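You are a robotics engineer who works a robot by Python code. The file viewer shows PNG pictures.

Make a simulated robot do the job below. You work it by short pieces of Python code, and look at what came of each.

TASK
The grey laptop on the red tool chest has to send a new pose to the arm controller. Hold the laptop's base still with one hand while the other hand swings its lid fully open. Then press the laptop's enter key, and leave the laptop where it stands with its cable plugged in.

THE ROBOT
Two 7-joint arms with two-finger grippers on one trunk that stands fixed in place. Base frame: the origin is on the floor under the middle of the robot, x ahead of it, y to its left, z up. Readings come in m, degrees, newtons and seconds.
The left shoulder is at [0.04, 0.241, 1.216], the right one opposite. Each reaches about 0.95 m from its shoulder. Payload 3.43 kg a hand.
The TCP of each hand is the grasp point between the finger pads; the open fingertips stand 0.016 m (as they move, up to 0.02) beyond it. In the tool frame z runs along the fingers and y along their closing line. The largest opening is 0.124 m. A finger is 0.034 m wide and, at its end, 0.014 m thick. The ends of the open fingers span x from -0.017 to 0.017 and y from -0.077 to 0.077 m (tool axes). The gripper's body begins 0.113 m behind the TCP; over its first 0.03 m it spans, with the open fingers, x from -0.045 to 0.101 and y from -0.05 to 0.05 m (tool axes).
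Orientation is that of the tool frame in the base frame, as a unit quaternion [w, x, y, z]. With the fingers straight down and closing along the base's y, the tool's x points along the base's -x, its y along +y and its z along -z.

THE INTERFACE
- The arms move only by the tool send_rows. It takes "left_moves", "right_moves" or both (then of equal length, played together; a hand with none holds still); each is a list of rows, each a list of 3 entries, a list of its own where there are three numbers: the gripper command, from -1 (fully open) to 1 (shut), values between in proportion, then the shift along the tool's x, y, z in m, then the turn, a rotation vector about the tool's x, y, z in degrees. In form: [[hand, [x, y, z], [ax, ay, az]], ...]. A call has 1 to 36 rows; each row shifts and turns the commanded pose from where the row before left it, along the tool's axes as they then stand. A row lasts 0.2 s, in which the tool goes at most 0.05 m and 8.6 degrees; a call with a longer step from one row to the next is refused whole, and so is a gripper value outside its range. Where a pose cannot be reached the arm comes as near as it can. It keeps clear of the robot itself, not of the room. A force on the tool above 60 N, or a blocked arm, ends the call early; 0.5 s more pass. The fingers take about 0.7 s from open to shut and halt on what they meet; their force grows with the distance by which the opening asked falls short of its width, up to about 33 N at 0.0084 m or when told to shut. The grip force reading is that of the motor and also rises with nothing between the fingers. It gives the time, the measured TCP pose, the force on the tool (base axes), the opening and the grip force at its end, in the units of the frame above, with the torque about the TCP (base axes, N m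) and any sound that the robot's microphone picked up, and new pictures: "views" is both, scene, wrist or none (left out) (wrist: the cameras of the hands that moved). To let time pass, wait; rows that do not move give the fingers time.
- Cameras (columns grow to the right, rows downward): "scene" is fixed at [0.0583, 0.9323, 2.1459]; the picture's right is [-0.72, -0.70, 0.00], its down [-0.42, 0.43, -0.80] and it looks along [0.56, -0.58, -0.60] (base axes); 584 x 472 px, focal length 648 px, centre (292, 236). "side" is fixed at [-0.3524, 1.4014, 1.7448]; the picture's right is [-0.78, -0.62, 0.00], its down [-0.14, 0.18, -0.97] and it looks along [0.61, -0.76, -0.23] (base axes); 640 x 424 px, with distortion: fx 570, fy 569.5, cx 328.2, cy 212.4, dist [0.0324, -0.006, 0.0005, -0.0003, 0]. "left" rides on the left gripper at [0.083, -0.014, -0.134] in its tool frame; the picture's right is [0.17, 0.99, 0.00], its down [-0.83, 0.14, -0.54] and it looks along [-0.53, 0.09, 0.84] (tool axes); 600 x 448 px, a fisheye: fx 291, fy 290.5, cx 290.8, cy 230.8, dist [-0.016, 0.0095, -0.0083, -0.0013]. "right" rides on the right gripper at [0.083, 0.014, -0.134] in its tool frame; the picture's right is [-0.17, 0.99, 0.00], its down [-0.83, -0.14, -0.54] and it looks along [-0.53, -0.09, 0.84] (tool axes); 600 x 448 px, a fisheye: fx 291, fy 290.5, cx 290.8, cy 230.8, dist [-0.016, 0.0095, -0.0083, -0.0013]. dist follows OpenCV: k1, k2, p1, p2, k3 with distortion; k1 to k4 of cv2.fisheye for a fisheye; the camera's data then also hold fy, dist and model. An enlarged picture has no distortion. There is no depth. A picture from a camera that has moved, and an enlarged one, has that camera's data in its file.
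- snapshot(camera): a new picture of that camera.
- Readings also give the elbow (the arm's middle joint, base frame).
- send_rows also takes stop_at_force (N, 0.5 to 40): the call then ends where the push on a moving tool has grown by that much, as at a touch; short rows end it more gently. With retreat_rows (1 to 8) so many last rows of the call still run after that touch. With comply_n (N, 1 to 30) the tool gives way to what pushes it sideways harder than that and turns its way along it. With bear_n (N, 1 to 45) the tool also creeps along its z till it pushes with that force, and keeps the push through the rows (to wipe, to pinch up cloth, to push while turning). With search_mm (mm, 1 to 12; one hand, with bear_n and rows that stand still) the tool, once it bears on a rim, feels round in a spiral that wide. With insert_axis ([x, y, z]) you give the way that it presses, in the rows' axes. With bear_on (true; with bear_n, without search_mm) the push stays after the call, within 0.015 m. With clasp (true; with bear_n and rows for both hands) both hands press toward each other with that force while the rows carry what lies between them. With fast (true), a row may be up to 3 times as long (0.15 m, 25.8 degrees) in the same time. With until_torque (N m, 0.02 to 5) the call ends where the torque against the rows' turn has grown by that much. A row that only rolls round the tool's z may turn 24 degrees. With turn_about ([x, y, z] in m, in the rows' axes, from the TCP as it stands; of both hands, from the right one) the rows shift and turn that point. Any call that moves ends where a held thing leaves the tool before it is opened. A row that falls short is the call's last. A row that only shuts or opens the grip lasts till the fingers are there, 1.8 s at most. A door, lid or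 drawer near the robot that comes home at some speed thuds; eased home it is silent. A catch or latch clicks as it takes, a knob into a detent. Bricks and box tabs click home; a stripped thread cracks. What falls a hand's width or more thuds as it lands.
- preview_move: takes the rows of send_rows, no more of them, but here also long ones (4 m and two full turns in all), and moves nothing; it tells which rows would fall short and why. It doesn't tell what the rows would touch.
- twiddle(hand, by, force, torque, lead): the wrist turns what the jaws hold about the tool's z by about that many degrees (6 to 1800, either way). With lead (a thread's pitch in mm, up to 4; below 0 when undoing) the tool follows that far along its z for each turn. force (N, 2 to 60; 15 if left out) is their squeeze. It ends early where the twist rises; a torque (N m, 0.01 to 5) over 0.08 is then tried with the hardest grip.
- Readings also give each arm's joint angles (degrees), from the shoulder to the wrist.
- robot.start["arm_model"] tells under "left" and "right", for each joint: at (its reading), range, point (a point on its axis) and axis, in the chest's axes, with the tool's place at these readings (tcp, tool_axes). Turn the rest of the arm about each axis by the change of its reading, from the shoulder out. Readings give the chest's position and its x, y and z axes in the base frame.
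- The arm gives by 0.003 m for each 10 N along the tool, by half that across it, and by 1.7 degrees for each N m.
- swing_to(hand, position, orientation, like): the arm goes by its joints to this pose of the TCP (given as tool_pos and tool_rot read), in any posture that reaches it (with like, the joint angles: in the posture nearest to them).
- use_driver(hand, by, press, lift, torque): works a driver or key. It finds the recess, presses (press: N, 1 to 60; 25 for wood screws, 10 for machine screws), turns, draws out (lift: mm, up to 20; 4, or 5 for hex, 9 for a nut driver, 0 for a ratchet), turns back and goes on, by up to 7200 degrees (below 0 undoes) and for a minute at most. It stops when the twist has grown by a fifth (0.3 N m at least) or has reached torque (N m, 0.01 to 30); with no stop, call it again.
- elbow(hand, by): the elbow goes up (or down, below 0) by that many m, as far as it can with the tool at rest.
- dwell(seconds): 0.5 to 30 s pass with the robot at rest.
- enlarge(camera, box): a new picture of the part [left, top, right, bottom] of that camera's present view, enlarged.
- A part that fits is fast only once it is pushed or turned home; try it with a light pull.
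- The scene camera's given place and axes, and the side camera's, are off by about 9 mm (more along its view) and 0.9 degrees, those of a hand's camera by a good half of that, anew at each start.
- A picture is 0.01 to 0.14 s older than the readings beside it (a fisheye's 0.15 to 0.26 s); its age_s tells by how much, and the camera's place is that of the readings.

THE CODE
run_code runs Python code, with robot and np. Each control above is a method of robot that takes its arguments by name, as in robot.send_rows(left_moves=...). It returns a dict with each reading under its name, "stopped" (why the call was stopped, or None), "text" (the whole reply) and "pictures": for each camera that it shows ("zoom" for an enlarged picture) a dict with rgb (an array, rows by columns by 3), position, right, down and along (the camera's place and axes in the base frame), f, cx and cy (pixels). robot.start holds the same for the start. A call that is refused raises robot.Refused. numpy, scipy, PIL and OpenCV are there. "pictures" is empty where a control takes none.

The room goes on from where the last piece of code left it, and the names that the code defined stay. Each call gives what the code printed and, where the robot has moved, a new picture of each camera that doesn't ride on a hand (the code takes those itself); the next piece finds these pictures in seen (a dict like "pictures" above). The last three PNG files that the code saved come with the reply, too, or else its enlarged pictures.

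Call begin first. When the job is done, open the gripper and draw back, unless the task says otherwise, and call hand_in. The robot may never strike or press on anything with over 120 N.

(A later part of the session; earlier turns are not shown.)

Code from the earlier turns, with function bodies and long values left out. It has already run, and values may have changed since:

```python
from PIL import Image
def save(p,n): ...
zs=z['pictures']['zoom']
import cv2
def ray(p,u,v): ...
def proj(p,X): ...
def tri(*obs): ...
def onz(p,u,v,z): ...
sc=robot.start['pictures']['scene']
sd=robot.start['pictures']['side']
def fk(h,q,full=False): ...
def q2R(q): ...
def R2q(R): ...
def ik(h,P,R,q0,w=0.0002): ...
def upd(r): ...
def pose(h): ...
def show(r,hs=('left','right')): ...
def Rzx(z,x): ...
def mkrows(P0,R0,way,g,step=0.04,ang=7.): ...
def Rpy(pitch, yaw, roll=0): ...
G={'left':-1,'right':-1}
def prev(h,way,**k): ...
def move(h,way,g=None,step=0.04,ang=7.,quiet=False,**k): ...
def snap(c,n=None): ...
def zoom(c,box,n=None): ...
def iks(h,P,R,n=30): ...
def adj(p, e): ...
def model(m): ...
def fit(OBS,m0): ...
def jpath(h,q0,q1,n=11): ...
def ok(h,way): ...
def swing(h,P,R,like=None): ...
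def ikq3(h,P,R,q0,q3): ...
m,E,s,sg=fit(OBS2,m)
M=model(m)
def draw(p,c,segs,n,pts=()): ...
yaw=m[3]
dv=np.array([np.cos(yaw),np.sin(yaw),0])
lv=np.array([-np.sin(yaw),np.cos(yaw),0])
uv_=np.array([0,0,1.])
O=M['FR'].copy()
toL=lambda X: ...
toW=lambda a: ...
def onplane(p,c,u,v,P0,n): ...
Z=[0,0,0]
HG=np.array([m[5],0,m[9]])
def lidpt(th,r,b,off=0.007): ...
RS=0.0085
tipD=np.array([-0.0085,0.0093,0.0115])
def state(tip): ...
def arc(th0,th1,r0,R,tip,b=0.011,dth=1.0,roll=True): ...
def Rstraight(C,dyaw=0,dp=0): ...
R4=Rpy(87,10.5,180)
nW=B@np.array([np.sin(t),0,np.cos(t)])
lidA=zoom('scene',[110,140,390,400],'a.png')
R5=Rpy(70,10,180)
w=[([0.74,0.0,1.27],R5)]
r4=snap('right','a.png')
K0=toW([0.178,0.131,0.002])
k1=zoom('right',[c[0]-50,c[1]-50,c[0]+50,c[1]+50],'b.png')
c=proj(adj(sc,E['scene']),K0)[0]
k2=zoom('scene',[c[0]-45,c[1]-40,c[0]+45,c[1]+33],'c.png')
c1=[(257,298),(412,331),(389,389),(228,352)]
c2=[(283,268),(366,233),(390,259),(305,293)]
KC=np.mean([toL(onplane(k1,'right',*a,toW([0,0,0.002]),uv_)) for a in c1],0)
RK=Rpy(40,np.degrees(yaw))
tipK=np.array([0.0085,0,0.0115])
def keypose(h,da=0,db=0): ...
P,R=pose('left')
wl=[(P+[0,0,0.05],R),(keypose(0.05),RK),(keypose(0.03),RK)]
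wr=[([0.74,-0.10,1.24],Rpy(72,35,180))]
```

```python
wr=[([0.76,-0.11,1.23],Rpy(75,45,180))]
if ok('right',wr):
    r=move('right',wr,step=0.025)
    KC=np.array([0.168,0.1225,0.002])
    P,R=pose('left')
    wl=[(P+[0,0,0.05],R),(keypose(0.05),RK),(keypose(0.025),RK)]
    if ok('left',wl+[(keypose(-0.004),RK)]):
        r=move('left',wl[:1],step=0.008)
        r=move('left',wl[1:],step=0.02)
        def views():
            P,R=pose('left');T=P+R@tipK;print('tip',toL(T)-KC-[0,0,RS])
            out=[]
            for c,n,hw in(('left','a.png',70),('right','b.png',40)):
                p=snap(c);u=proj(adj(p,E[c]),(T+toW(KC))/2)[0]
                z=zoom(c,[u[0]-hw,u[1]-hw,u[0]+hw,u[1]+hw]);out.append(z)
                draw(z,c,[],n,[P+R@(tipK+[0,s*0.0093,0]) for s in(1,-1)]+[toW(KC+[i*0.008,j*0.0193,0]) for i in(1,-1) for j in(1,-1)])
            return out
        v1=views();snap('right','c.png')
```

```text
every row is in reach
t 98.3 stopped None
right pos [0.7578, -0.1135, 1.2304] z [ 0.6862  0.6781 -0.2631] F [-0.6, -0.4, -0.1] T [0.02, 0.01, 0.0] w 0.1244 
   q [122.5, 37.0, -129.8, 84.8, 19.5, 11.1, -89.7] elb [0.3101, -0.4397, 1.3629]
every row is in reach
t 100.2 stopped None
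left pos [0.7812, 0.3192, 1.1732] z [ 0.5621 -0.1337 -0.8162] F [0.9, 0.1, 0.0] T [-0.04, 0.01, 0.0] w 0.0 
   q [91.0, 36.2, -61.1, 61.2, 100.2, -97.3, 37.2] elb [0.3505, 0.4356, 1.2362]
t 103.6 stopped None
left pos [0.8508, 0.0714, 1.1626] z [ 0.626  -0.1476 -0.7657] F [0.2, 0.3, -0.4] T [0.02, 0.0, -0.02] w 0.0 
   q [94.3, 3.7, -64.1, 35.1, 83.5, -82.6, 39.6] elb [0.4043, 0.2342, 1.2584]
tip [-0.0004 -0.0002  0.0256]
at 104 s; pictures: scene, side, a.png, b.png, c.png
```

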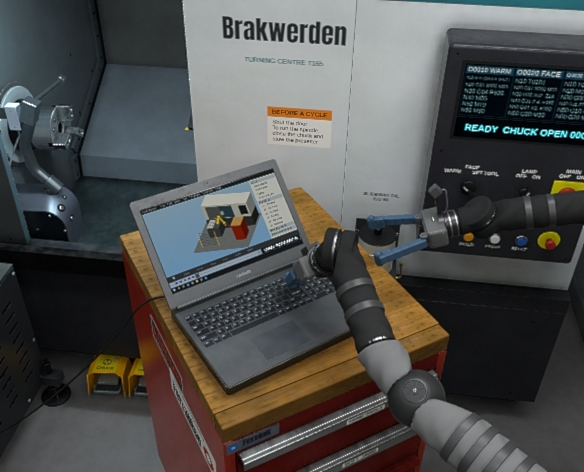

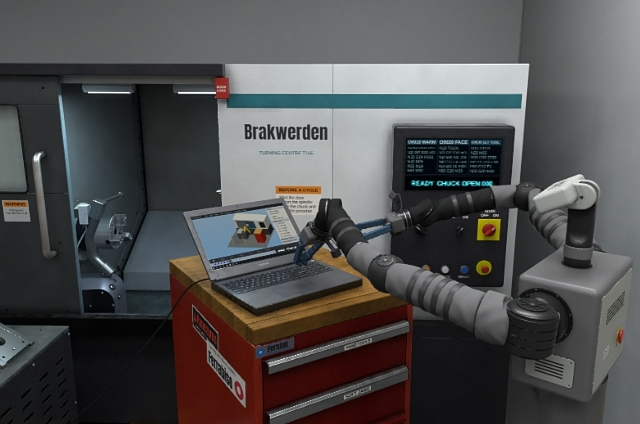

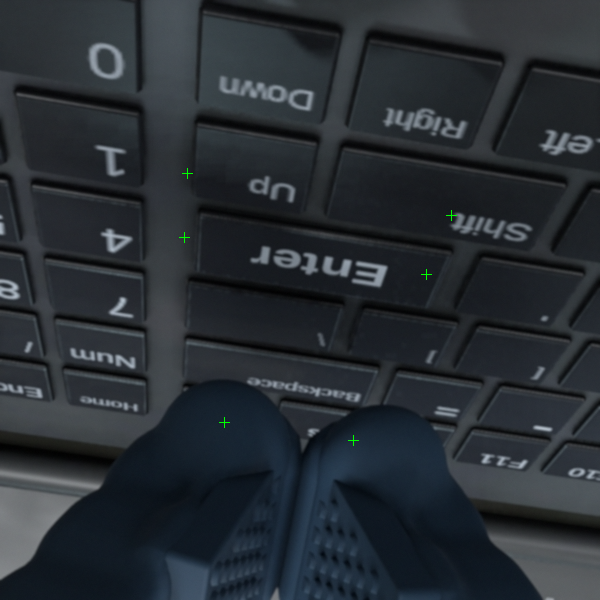

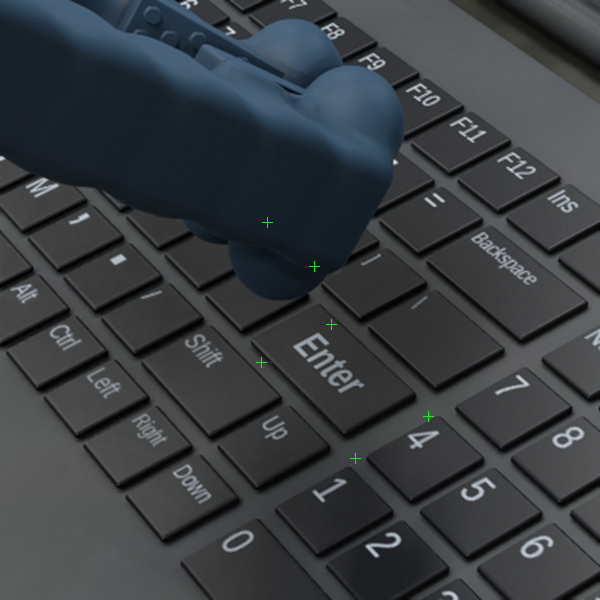

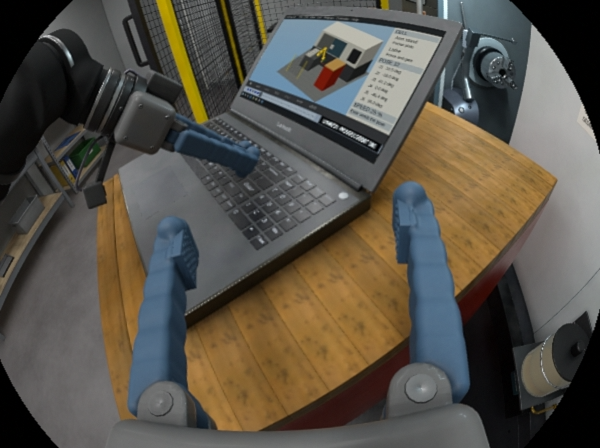

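```python
def anchor(z,c,cor):
    q=adj(z,E[c]);X=np.mean([onplane(z,c,*u,toW(KC),uv_) for u in cor],0)
    print(c,'key seen at',toL(X)-KC,[ (toL(onplane(z,c,*u,toW(KC),uv_))-toL(X)).round(4)[:2] for u in cor])
    o=q['position'];d=(X-o)/np.linalg.norm(X-o);e=toW(KC)-X;e-=d*(e@d)
    q['position']=o+e;return q
ql=anchor(v1[0],'left',[(199,212),(452,249),(431,309),(198,276)])
qr=anchor(v1[1],'right',[(251,341),(322,303),(416,393),(345,433)])
X,e=tri((ql,222,440),(qr,278,250));print('right sphere',toL(X)-KC,e)
o,d=ray(ql,385,466);Y=o+d*(X[2]-o[2])/d[2];print('left sphere',toL(Y)-KC)
```

```text
left key seen at [0.0094 0.0025 0.    ] [array([-0.0085, -0.0198]), array([-0.0092,  0.0191]), array([0.0085, 0.02  ]), array([ 0.0093, -0.0193])]
right key seen at [0.0019 0.0075 0.    ] [array([-0.0082,  0.0194]), array([0.0082, 0.0193]), array([ 0.0079, -0.0193]), array([-0.0078, -0.0193])]
right sphere [-0.0059 -0.0109  0.0348] [0.001, 0.001]
left sphere [-0.007   0.0113  0.0348]
at 104 s; pictures: none, as the robot has not moved
```

```python
P,R=pose('left')
r=move('left',[(P+0.006*dv+[0,0,-0.017],RK)],step=0.004)
v2=views()
save(v2[0],'a.png');save(v2[1],'b.png')
```

```text
t 105.1 stopped None
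left pos [0.8578, 0.0686, 1.1457] z [ 0.6236 -0.1498 -0.7672] F [0.1, -0.4, -0.3] T [-0.01, -0.04, -0.03] w 0.0 
   q [93.3, 2.6, -64.1, 32.6, 82.3, -80.1, 37.6] elb [0.4056, 0.2294, 1.2486]
tip [ 0.0071 -0.0013  0.0087]
at 105 s; pictures: scene, side, a.png, b.png
```

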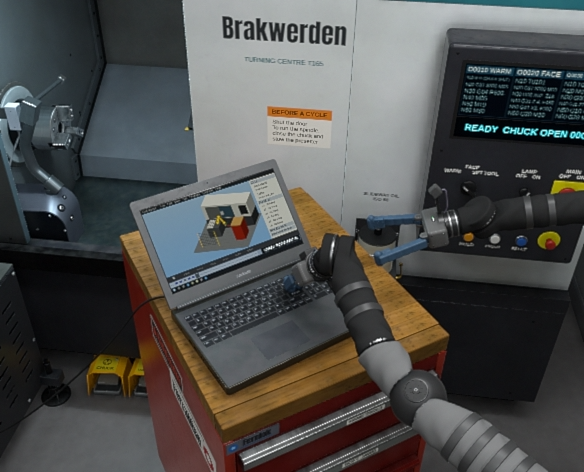

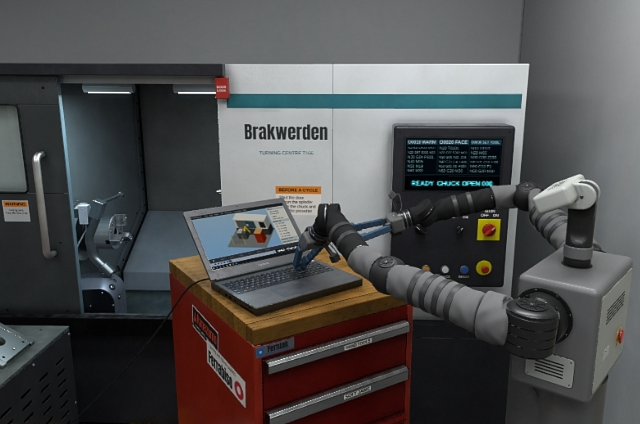

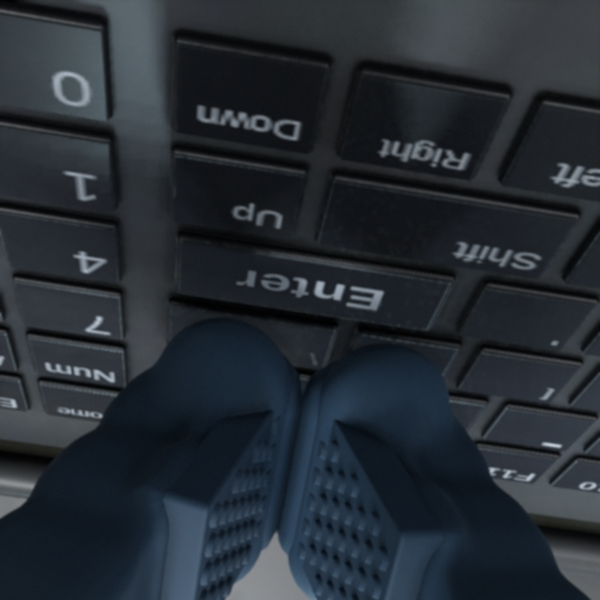

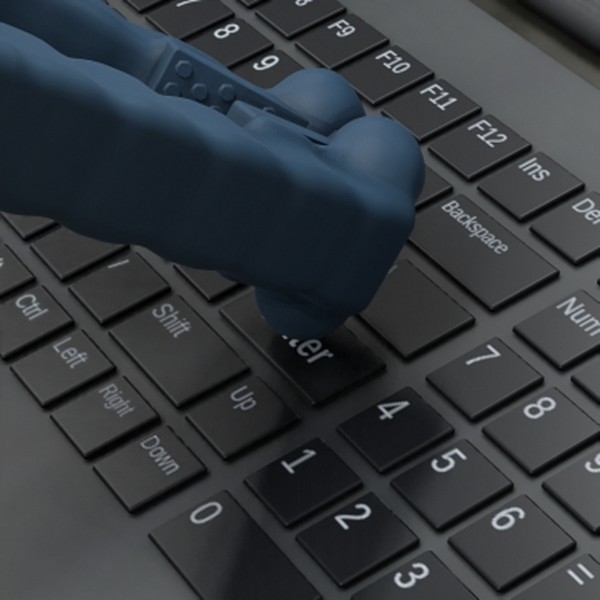

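```python
ql=anchor(v2[0],'left',[(178,236),(452,276),(428,329),(173,292)])
qr=anchor(v2[1],'right',[(220,311),(291,273),(385,364),(314,404)])
X,e=tri((ql,226,380),(qr,303,292));print('right sphere',toL(X)-KC,e)
o,d=ray(ql,387,406);Y=o+d*(X[2]-o[2])/d[2];print('left sphere',toL(Y)-KC)
```

```text
left key seen at [ 0.0092 -0.      0.    ] [array([-0.0081, -0.0194]), array([-0.0085,  0.0194]), array([0.0082, 0.0198]), array([ 0.0084, -0.0198])]
right key seen at [0.0018 0.0073 0.    ] [array([-0.0081,  0.0193]), array([0.0082, 0.0192]), array([ 0.0077, -0.0192]), array([-0.0078, -0.0192])]
right sphere [ 0.0001 -0.0097  0.016 ] [0.0, 0.0]
left sphere [0.0012 0.0126 0.016 ]
at 105 s; pictures: none, as the robot has not moved
```

```python
P,R=pose('left')
dn=R.T@np.array([0,0,-1.]);lt=R.T@lv
rows=[[1,(-0.0012*lt+0.001*dn).tolist(),Z],[1,(0.0015*dn).tolist(),Z],[1,(0.0015*dn).tolist(),Z]]+[[1,(0.001*dn).tolist(),Z]]*9+[[1,(-0.008*dn).tolist(),Z],[1,(-0.012*dn).tolist(),Z]]
r=upd(robot.send_rows(left_moves=rows,stop_at_force=4,retreat_rows=2));print(r['text'])
P,R=pose('left');print(toL(P+R@tipK)-KC-[0,0,RS])
zoom('right',[300,70,420,170],'a.png')
zoom('scene',[220,200,320,280],'b.png')
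```

```text
time: 108.8
left_tool_pos: [0.858, 0.068, 1.1569]
left_tool_rot: [0.338, 0.11, 0.934, -0.041]
left_ft_force: [1.2, 0.7, -0.2]
left_torque: [0.01, 0.03, 0.04]
left_width: 0.0
left_gripper_force: 31.0
left_joint angles: [95.0, 2.1, -66.6, 30.8, 85.1, -79.7, 37.0]
left_elbow: [0.4051, 0.2241, 1.2617]
right_tool_pos: [0.7597, -0.1112, 1.2296]
right_tool_rot: [-0.231, 0.735, 0.304, 0.56]
right_ft_force: [-0.6, 0.9, 0.7]
right_torque: [-0.01, -0.03, 0.0]
right_width: 0.1244
right_gripper_force: 0.0
right_joint angles: [122.4, 37.0, -129.8, 84.7, 19.5, 11.0, -89.7]
right_elbow: [0.3101, -0.4397, 1.3629]
left joints allow a turn about the tool's z of: [210.0, -130.0]
a touch in row 11; it went on from row 13
chest position: [-0.0008, -0.0002, 1.216]
chest axes: [[1.0, 0.0, 0.0], [0.0, 1.0, 0.0], [0.0, 0.0, 1.0]]
heard: click
stops so far: 1
[ 0.0074 -0.0019  0.0199]
at 109 s; pictures: scene, side, a.png, b.png
```

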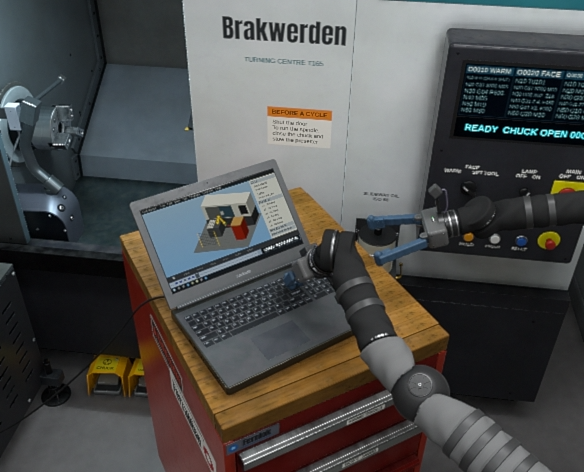

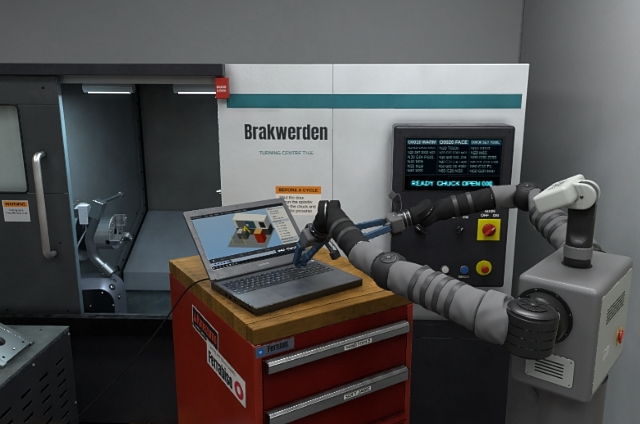

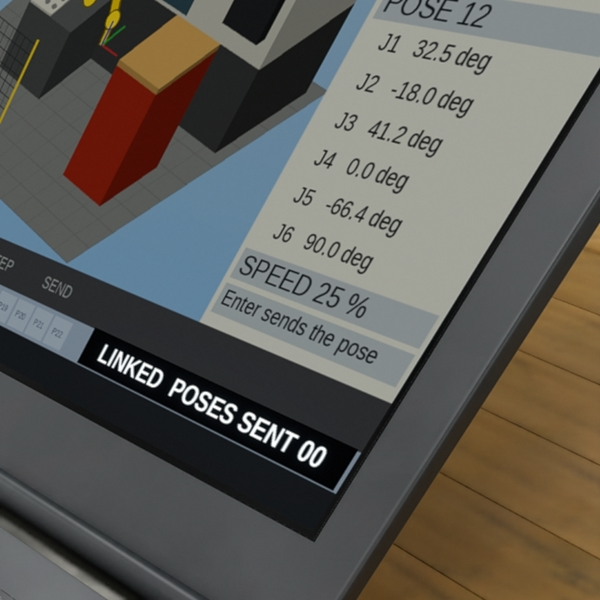

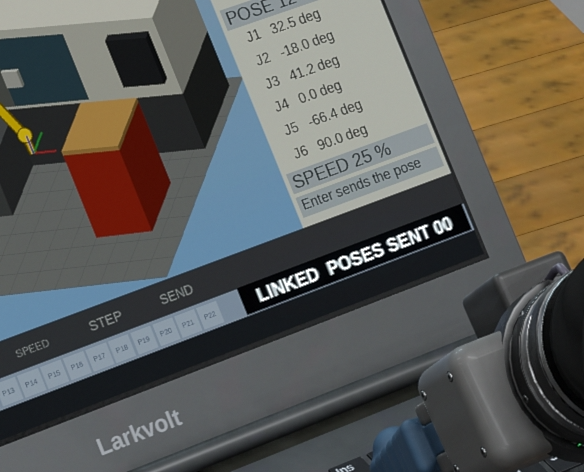

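```python
r=upd(robot.dwell(seconds=3));print(r['text'][-200:])
zoom('right',[300,70,420,170],'a.png')
zoom('right',[240,0,460,180],'b.png')
```

```text
37.0, -129.8, 84.7, 19.5, 11.0, -89.7]
right_elbow: [0.3101, -0.4397, 1.3629]
chest position: [-0.0008, -0.0002, 1.216]
chest axes: [[1.0, 0.0, 0.0], [0.0, 1.0, 0.0], [0.0, 0.0, 1.0]]
stops so far: 1
at 112 s; pictures: scene, side, a.png, b.png
```

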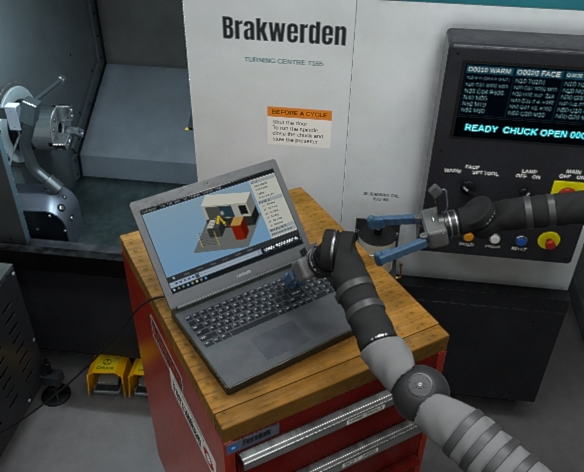

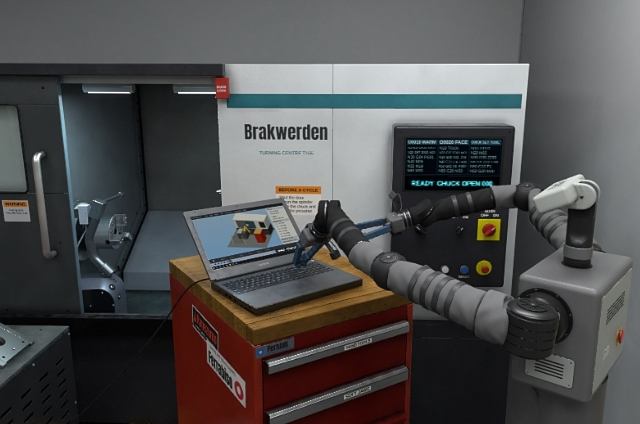

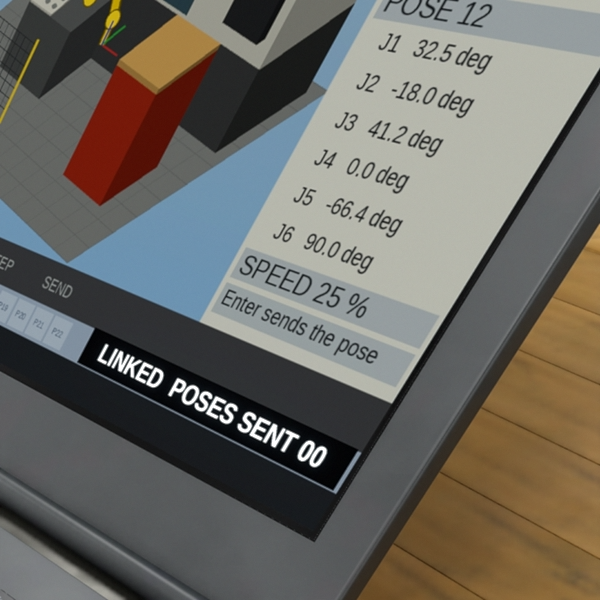

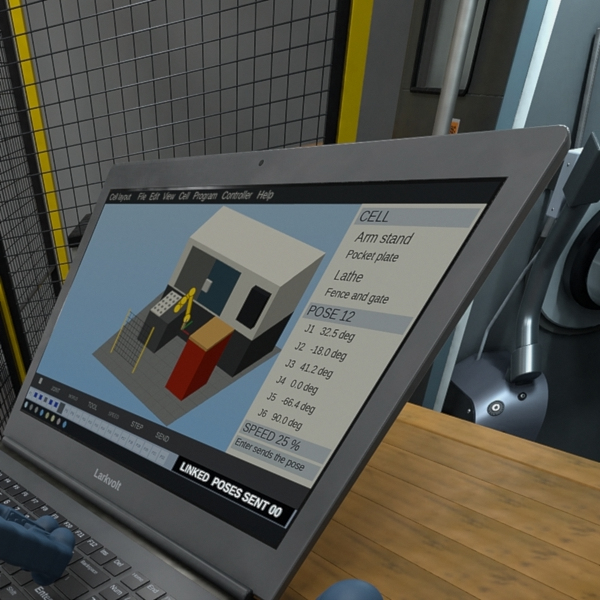

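```python
P,R=pose('left');dn=R.T@np.array([0,0,-1.])
still=[[1,Z,Z]]*4
def stepdn(d,n=4):
    k=max(1,int(np.ceil(abs(d)/0.004)))
    r=upd(robot.send_rows(left_moves=[[1,(d/k*dn).tolist(),Z]]*k+[[1,Z,Z]]*n))
    P,R=pose('left');print((toL(P+R@tipK)-KC-[0,0,RS]).round(4),'meanF',r.get('left_mean force'),'T',r['left_torque'],r.get('heard'),r['stopped'])
    return r
kb=[235,145,285,195]
r=stepdn(0.014,6);f0=r['left_mean force'][2]
zk=[zoom('right',kb)]
for i in range(10):
    r=stepdn(0.0005,6);zk.append(zoom('right',kb))
    if r['left_mean force'][2]-f0>0.45 or r.get('heard'): break
save(zk[0],'a.png');save(zk[-1],'b.png');zoom('left',[220,130,360,270],'c.png')
```

```text
[ 0.0066 -0.0019  0.0052] meanF [0.11, -0.04, 0.03] T [-0.04, 0.01, 0.01] None None
[ 0.0066 -0.0019  0.0053] meanF [0.21, -0.16, 0.08] T [-0.02, 0.03, 0.01] None None
[ 0.0063 -0.0017  0.0042] meanF [0.13, -0.05, 0.13] T [0.03, 0.0, -0.02] None None
[ 0.0063 -0.0018  0.0043] meanF [-0.12, -0.09, 0.24] T [0.0, 0.01, 0.0] None None
[ 0.0062 -0.0029  0.0038] meanF [0.02, 0.09, 0.32] T [0.0, -0.02, 0.02] None None
[ 0.0062 -0.0029  0.0038] meanF [0.02, 0.11, 0.11] T [0.01, -0.01, 0.0] None None
[ 0.0066 -0.0023  0.0033] meanF [-0.04, 0.26, -0.02] T [-0.01, 0.01, -0.01] None None
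[ 0.0066 -0.0024  0.0033] meanF [0.17, 0.09, -0.03] T [0.02, -0.03, 0.0] None None
[ 0.0077 -0.0015  0.0008] meanF [-0.1, -0.12, 0.27] T [-0.02, 0.03, 0.01] None None
[ 0.0077 -0.0015  0.0008] meanF [-0.16, -0.14, 0.53] T [0.04, 0.0, 0.02] None None
at 127 s; pictures: scene, side, a.png, b.png, c.png
```

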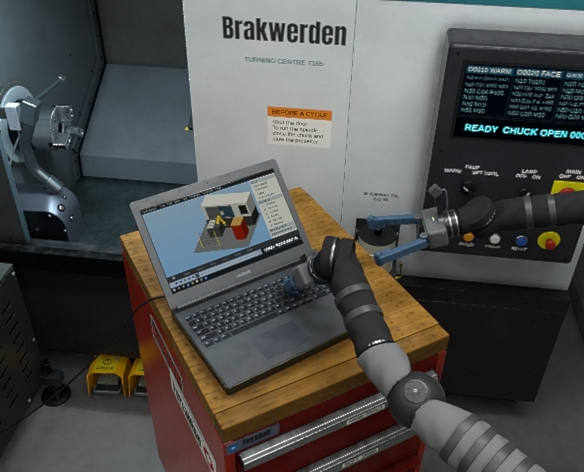

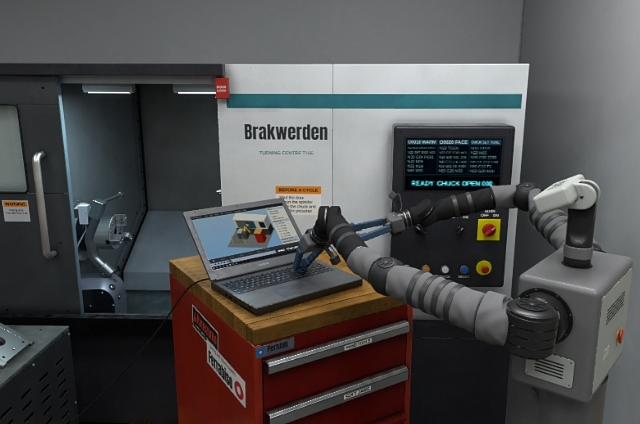

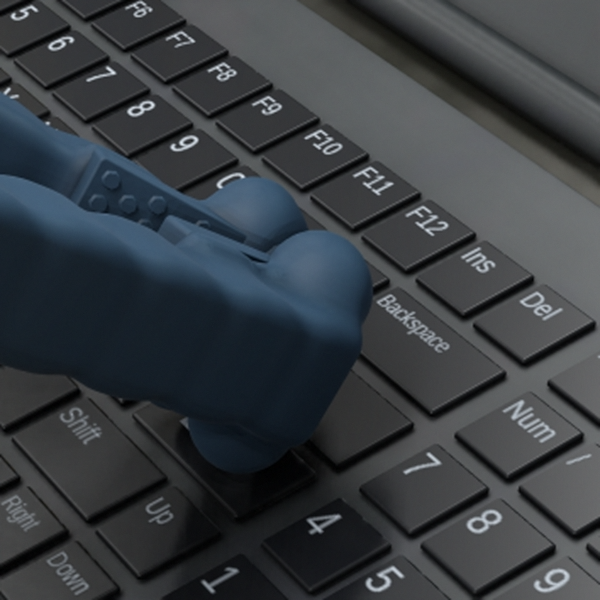

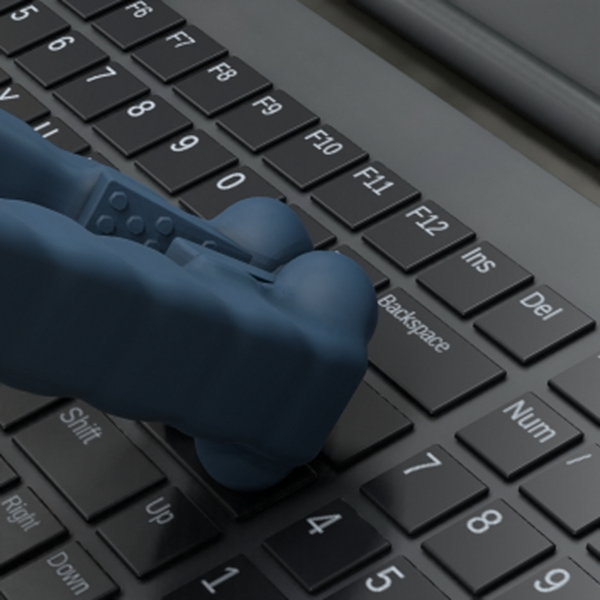

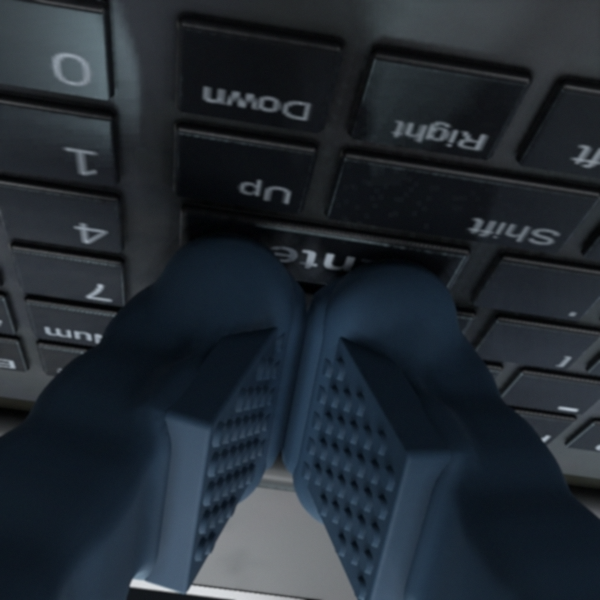

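```python
sb=[335,115,385,155]
def scr(): return zoom('right',sb)['rgb']
ims=[scr()]
def chg(a,b):
    d=np.abs(cv2.GaussianBlur(a.astype(float).mean(2),(0,0),2)-cv2.GaussianBlur(b.astype(float).mean(2),(0,0),2));return int((d>60).sum())
for i in range(5):
    r=stepdn(0.0008,2);ims.append(scr());c=chg(ims[0],ims[-1])
    print('  F',r['left_ft_force'],'change',c,[l for l in r['text'].split('\n') if 'heard' in l])
    if c>60 or r['left_ft_force'][2]>6: break
zp=zoom('right',kb,'b.png')
r=stepdn(-0.012,3);print([l for l in r['text'].split('\n') if 'heard' in l]);ims.append(scr())
Image.fromarray(np.concatenate([cv2.resize(i.astype('uint8'),(300,300)) for i in ims],1)).save('a.png')
```

```text
[ 0.0061 -0.0036  0.0011] meanF [-0.51, -0.14, 1.33] T [-0.02, 0.0, -0.02] None None
  F [-0.4, 0.0, 1.2] change 0 []
[ 0.0062 -0.0033  0.0008] meanF [0.77, -0.61, 1.82] T [0.0, -0.02, 0.02] click None
  F [1.0, 0.4, 3.2] change 0 ['heard: click']
[ 0.0066 -0.0016  0.0004] meanF [0.8, -0.39, 2.8] T [0.01, -0.01, 0.0] None None
  F [0.2, -0.2, 2.5] change 0 []
[ 0.0065 -0.0016  0.0003] meanF [1.78, -0.36, 4.29] T [-0.01, -0.01, 0.0] None None
  F [1.5, -0.8, 4.8] change 0 []
[ 0.0065 -0.0016  0.0003] meanF [1.41, -0.34, 5.86] T [0.05, -0.01, -0.02] None None
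  F [2.0, 0.6, 6.4] change 0 []
[ 0.0055 -0.0024  0.0085] meanF [0.22, 0.06, -0.1] T [-0.04, 0.0, 0.0] None None
[]
at 132 s; pictures: scene, side, b.png
```

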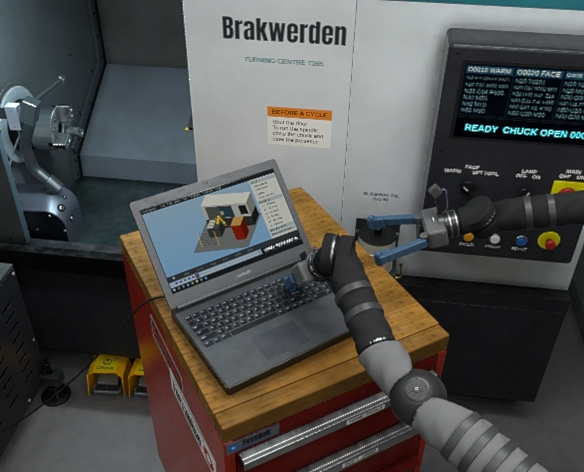

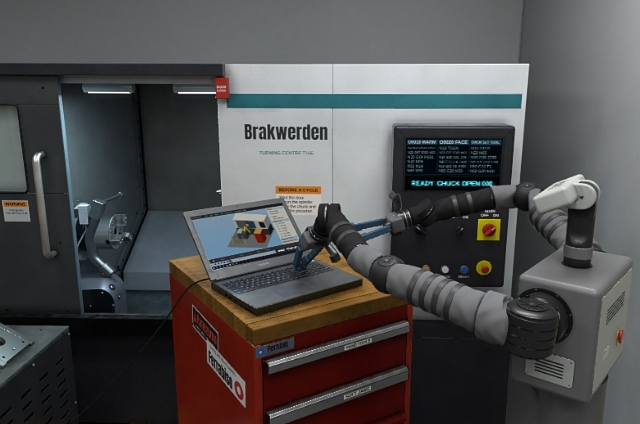

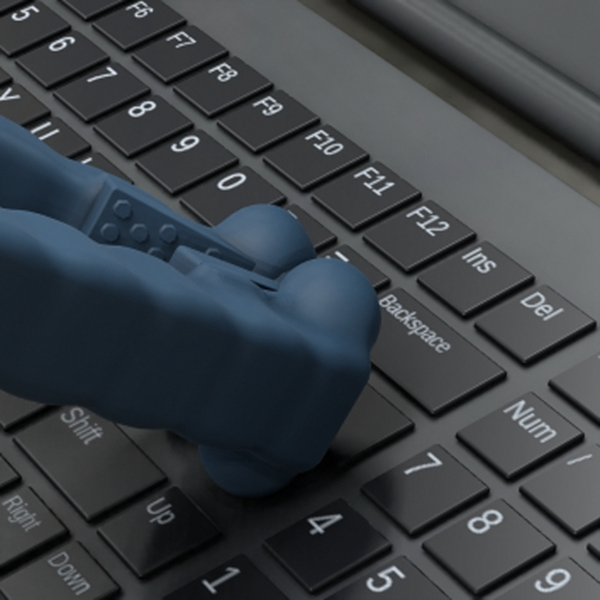

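```python
Image.fromarray(np.concatenate([cv2.resize(i.astype('uint8'),(300,300)) for i in (ims[0],ims[2],ims[-2],ims[-1])],1)).save('s1.png')
zoom('right',[300,70,420,170],'s2.png')
zoom('scene',[110,140,390,400],'s3.png')
```

```text
at 132 s; pictures: s1.png, s2.png, s3.png
```

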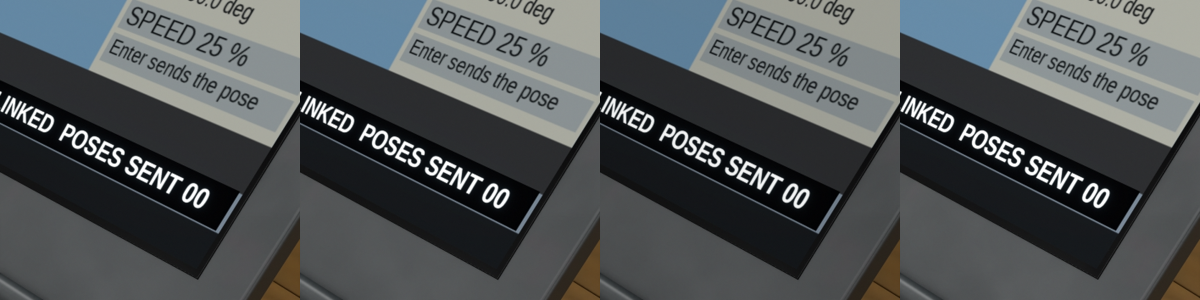

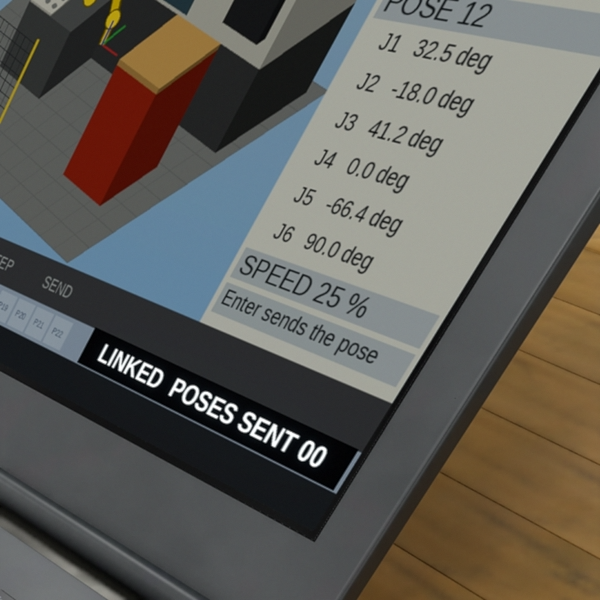

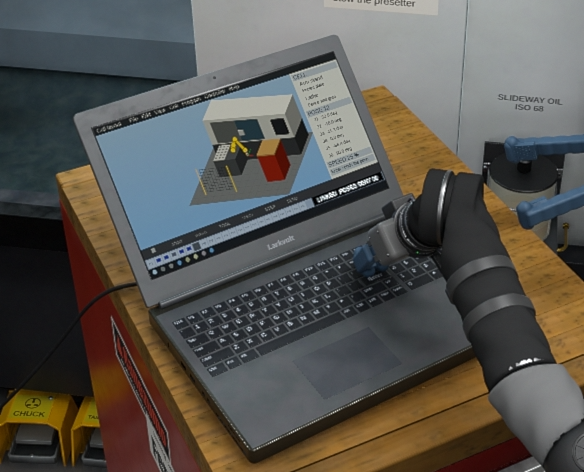

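```python
P,R=pose('left')
w=[(P+[-0.01,0,0.05],R),(np.array([0.74,0.30,1.28]),R)]
if ok('left',w): r=move('left',w,step=0.02)
now=zoom('scene',[110,140,390,400])
def dif(a,b,n,g=3):
    d=np.abs(cv2.GaussianBlur(a['rgb'].astype(float),(0,0),0.8)-cv2.GaussianBlur(b['rgb'].astype(float),(0,0),0.8))
    Image.fromarray((d*g).clip(0,255).astype('uint8')).save(n)
dif(lidA,now,'s1.png')
dif(sd,snap('side'),'s2.png')
zoom('side',[0,180,300,424],'s3.png')
```

```text
every row is in reach
t 136.1 stopped None
left pos [0.7414, 0.3001, 1.2798] z [ 0.6223 -0.1515 -0.768 ] F [-0.3, 0.1, 0.0] T [-0.03, 0.03, -0.02] w 0.0 
   q [98.1, 38.3, -58.6, 69.1, 105.6, -106.1, 47.3] elb [0.3396, 0.4475, 1.2764]
at 136 s; pictures: scene, side, s1.png, s2.png, s3.png
```

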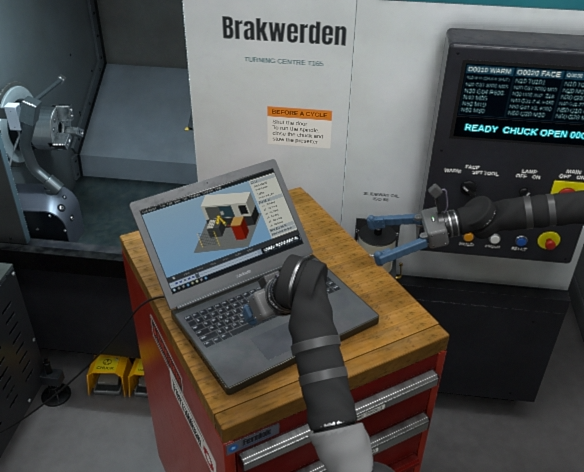

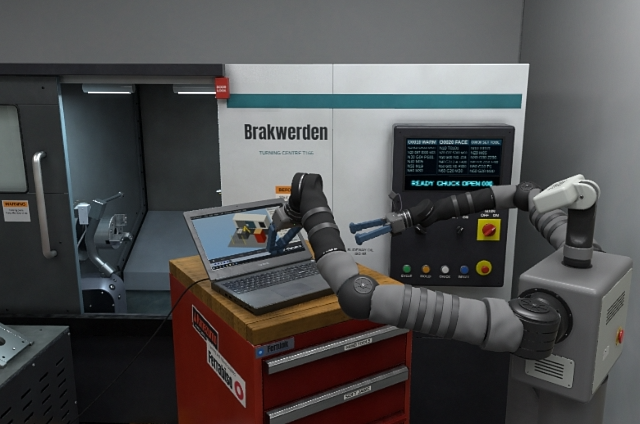

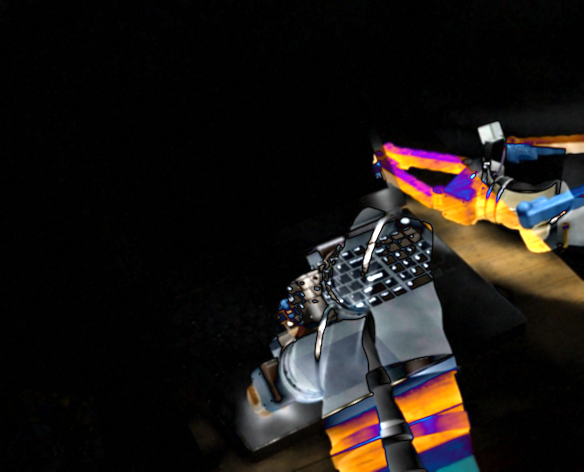

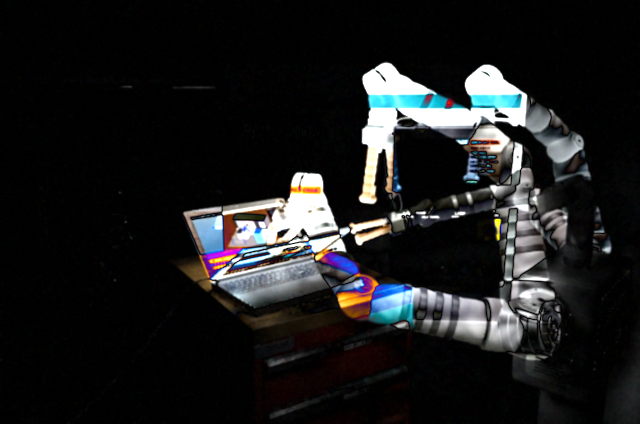

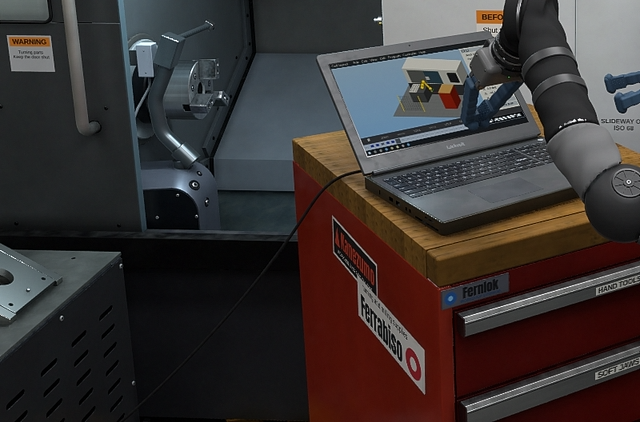

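```python
def crop(p,b,g=2.2):
    a=p['rgb'][b[1]:b[3],b[0]:b[2]].astype(float)
    return cv2.resize((255*(a/255*g).clip(0,1)**0.8).astype('uint8'),None,fx=2,fy=2,interpolation=cv2.INTER_CUBIC)
cur=zoom('right',kb)
b=[110,360,370,560]
Image.fromarray(np.concatenate([np.concatenate([crop(cur,b),crop(zk[0],b)],1),np.concatenate([crop(zk[-1],b),crop(zp,b)],1)],0)).save('s1.png')
zoom('right',[330,150,410,230],'s2.png')
zoom('side',[185,255,245,305],'s3.png')
```

```text
at 136 s; pictures: s1.png, s2.png, s3.png
```

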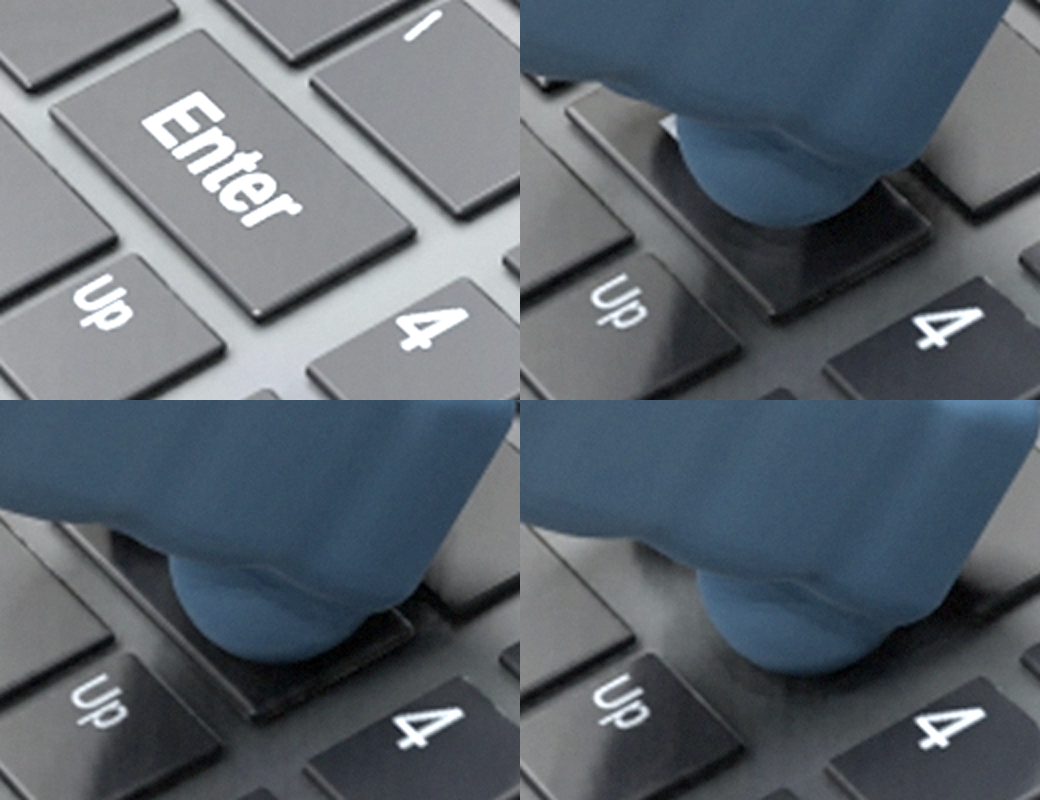

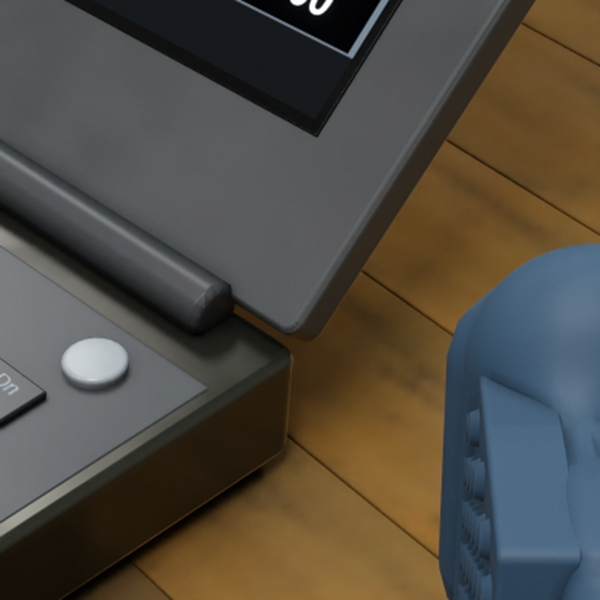

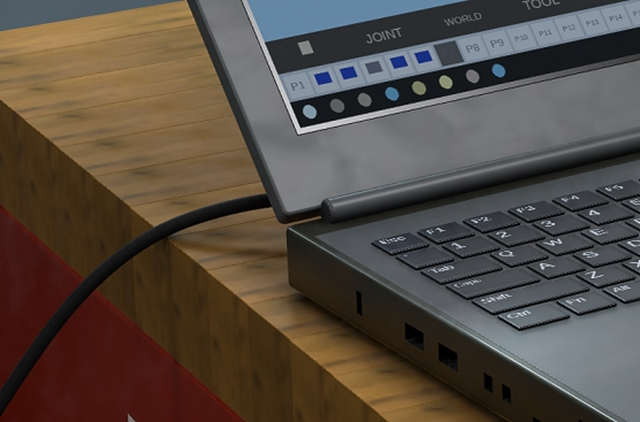

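```python
r=upd(robot.send_rows(right_moves=[[1,Z,Z]]));G['right']=1
wr=[([0.84,-0.085,1.24],Rpy(85,15,180)),(lidpt(133,0.072,0.0095,RS+0.02)-R4@tipD,R4)]
if ok('right',wr):
    r=move('right',wr[:1],step=0.02,ang=5)
    r=move('right',wr[1:],step=0.015,ang=5);state(tipD)
RL2=Rpy(35,-25)
C=toW([0.05,0.11,RS+0.02])
wl=[(C-RL2@tipK+[0,0,0.05],RL2),(C-RL2@tipK,RL2)]
if ok('left',wl+[(C-RL2@tipK-[0,0,0.028],RL2)]):
    r=move('left',wl,step=0.02)
snap('left','s1.png');snap('right','s2.png')
```

```text
every row is in reach
t 140.2 stopped None
right pos [0.8395, -0.0851, 1.2389] z [ 0.9619  0.2589 -0.0878] F [-0.3, 0.2, 0.5] T [-0.03, 0.05, -0.02] w 0.0001 
   q [105.7, 27.3, -108.0, 80.7, 23.4, -40.5, -72.6] elb [0.3692, -0.3828, 1.3002]
t 142.5 stopped None
right pos [0.9416, -0.0626, 1.1976] z [ 0.9826  0.1786 -0.0516] F [0.1, -0.5, -0.9] T [0.0, 0.02, -0.01] w 0.0001 
   q [95.3, 7.4, -106.9, 41.7, 13.8, -25.9, -73.4] elb [0.4082, -0.259, 1.2408]
theta 117.4 r 0.077 b 0.0088 Fn -0.6 Fe 0.7 Fl 0.5 tau -0.05 | left [0.7415, 0.3002, 1.28] [-0.8, 0.2, -0.2]
every row is in reach
t 146.0 stopped None
left pos [0.7363, 0.0859, 1.155] z [ 0.5237 -0.237  -0.8183] F [0.4, 0.2, 0.1] T [-0.03, -0.03, 0.01] w 0.0 
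   q [90.0, 23.5, -66.0, 75.1, 98.4, -97.4, 53.1] elb [0.3871, 0.3587, 1.2265]
at 146 s; pictures: scene, side, s1.png, s2.png
```

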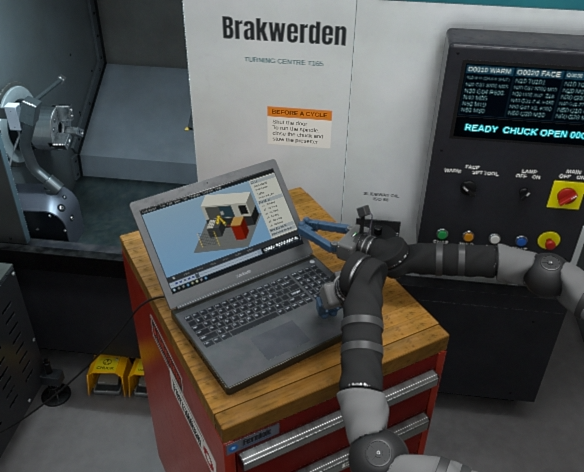

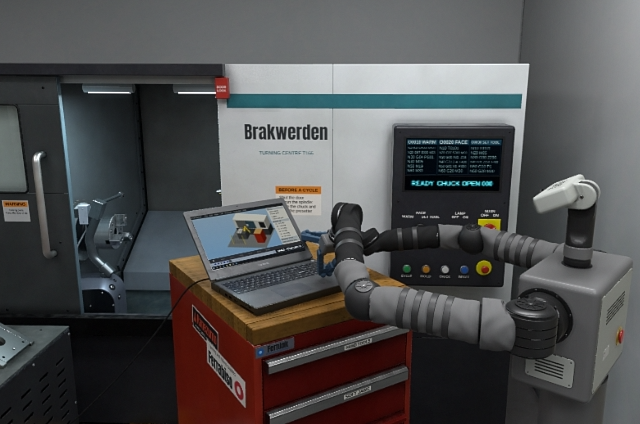

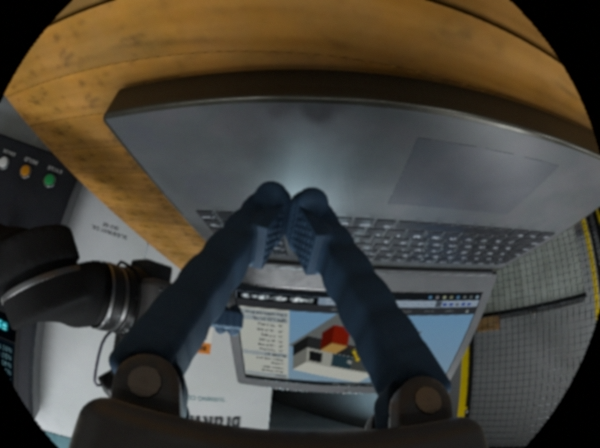

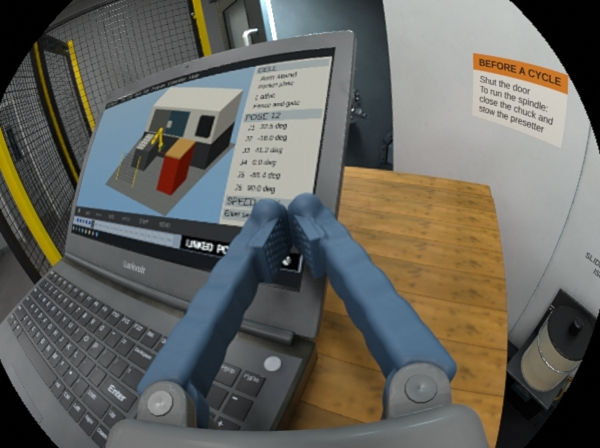

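```python
P,R=pose('left')
r=move('left',[(P+[0,0,-0.028],R)],step=0.002,stop_at_force=3)
P,R=pose('left');print(toL(P+R@tipK)-[0,0,RS])
assert r['stopped']
r=upd(robot.send_rows(left_moves=[[1,Z,Z]]*10,bear_n=28,bear_on=True,insert_axis=(R.T@np.array([0,0,-1.])).tolist()));show(r,('left',))
cb=[165,195,265,315]
ref=zoom('side',cb)
def shift(a,b,box):
    A=a['rgb'][box[1]:box[3],box[0]:box[2]].astype(np.float32).mean(2);Bm=b['rgb'][box[1]:box[3],box[0]:box[2]].astype(np.float32).mean(2)
    return np.round(cv2.phaseCorrelate(A,Bm,cv2.createHanningWindow(A.shape[::-1],cv2.CV_32F))[0],1)
print(ref['rgb'].shape,ref['f'])
r=move('right',[(lidpt(133,0.072,0.009,RS-0.006)-R4@tipD,R4)],step=0.002,stop_at_force=2.5);state(tipD)
P,R=pose('right');d=(R.T@nW*0.001).tolist()
for i in range(14):
    r=upd(robot.send_rows(right_moves=[[1,d,Z],[1,Z,Z],[1,Z,Z],[1,Z,Z]]))
    th,rr=state(tipD);z=zoom('side',cb)
    print('    meanFn %.1f'%(-np.array(r['right_mean force'])@nW),'lid px',shift(ref,z,[290,60,420,180]),'base px',shift(ref,z,[330,300,460,410]),r.get('heard'),r['right_torque'])
    if -np.array(r['right_mean force'])@nW>20 or r['stopped']: break
save(ref,'s1.png');save(z,'s2.png')
```

```text
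t 149.0 stopped stopped in row 12 (left hand): the force on the tool changed by as much as was asked; the commanded pose now lies on the row's line, as far along as the tool got
left pos [0.737, 0.0862, 1.136] z [ 0.5225 -0.2362 -0.8193] F [-0.2, -0.5, 0.4] T [0.01, 0.01, 0.01] w 0.0 
   q [88.2, 24.0, -66.2, 76.2, 96.7, -95.9, 52.9] elb [0.3863, 0.3623, 1.2149]
[0.0523 0.1104 0.001 ]
t 151.2 stopped None
left pos [0.7367, 0.0864, 1.1357] z [ 0.5347 -0.2426 -0.8095] F [5.2, 1.1, 27.4] T [0.05, -0.03, 0.04] w 0.0 
   q [87.6, 24.5, -65.9, 77.2, 95.5, -94.9, 52.9] elb [0.3825, 0.3702, 1.2114]
(422, 640, 3) 2008.2
t 154.4 stopped stopped in row 13 (right hand): the force on the tool changed by as much as was asked; the commanded pose now lies on the row's line, as far along as the tool got
right pos [0.9544, -0.0652, 1.1845] z [ 0.9827  0.1786 -0.0488] F [-0.2, 0.7, 1.1] T [-0.03, -0.03, -0.03] w 0.0001 
   q [92.7, 3.1, -106.8, 31.2, 9.9, -19.3, -73.5] elb [0.4072, -0.2309, 1.2269]
theta 131.5 r 0.071 b 0.0093 Fn 1.0 Fe -0.6 Fl -0.6 tau 0.07 | left [0.7366, 0.0864, 1.1357] [5.3, 1.0, 29.6]
theta 131.5 r 0.071 b 0.0093 Fn 1.4 Fe -0.7 Fl 0.6 tau 0.10 | left [0.7366, 0.0864, 1.1357] [5.5, 0.0, 29.3]
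    meanFn 1.8 lid px [0.5 0. ] base px [ 0.5 -0. ] None [-0.03, 0.01, 0.02]
theta 131.6 r 0.071 b 0.0093 Fn 4.0 Fe 0.8 Fl -0.1 tau 0.28 | left [0.7366, 0.0864, 1.1357] [6.6, 0.4, 28.7]
    meanFn 4.4 lid px [ 0.5 -0. ] base px [0.6 0. ] None [-0.02, -0.02, -0.03]
theta 131.6 r 0.071 b 0.0094 Fn 6.9 Fe 1.2 Fl 2.0 tau 0.49 | left [0.7366, 0.0864, 1.1357] [6.9, 1.0, 28.0]
    meanFn 7.2 lid px [ 0.5 -0. ] base px [0.6 0. ] None [0.0, 0.0, -0.03]
theta 131.7 r 0.071 b 0.0094 Fn 10.5 Fe 3.2 Fl 2.8 tau 0.75 | left [0.7366, 0.0864, 1.1357] [8.1, 0.0, 27.5]
    meanFn 9.9 lid px [0.5 0. ] base px [0.6 0. ] None [-0.03, 0.12, -0.06]
theta 131.8 r 0.071 b 0.0093 Fn 13.8 Fe 3.6 Fl 3.0 tau 0.98 | left [0.7366, 0.0864, 1.1357] [8.5, -0.4, 27.6]
    meanFn 13.2 lid px [ 0.5 -0. ] base px [0.5 0. ] None [0.01, 0.13, -0.09]
theta 131.8 r 0.071 b 0.0094 Fn 18.0 Fe 5.7 Fl 4.1 tau 1.29 | left [0.7366, 0.0864, 1.1357] [9.1, -0.4, 27.0]
    meanFn 17.1 lid px [ 0.5 -0. ] base px [0.5 0. ] None [-0.07, 0.16, -0.11]
theta 131.8 r 0.071 b 0.0094 Fn 19.5 Fe 6.6 Fl 4.1 tau 1.39 | left [0.7366, 0.0864, 1.1357] [10.4, -0.8, 26.6]
    meanFn 20.2 lid px [0.5 0. ] base px [0.6 0. ] None [-0.05, 0.15, -0.15]
at 161 s; pictures: scene, side, s1.png, s2.png
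```

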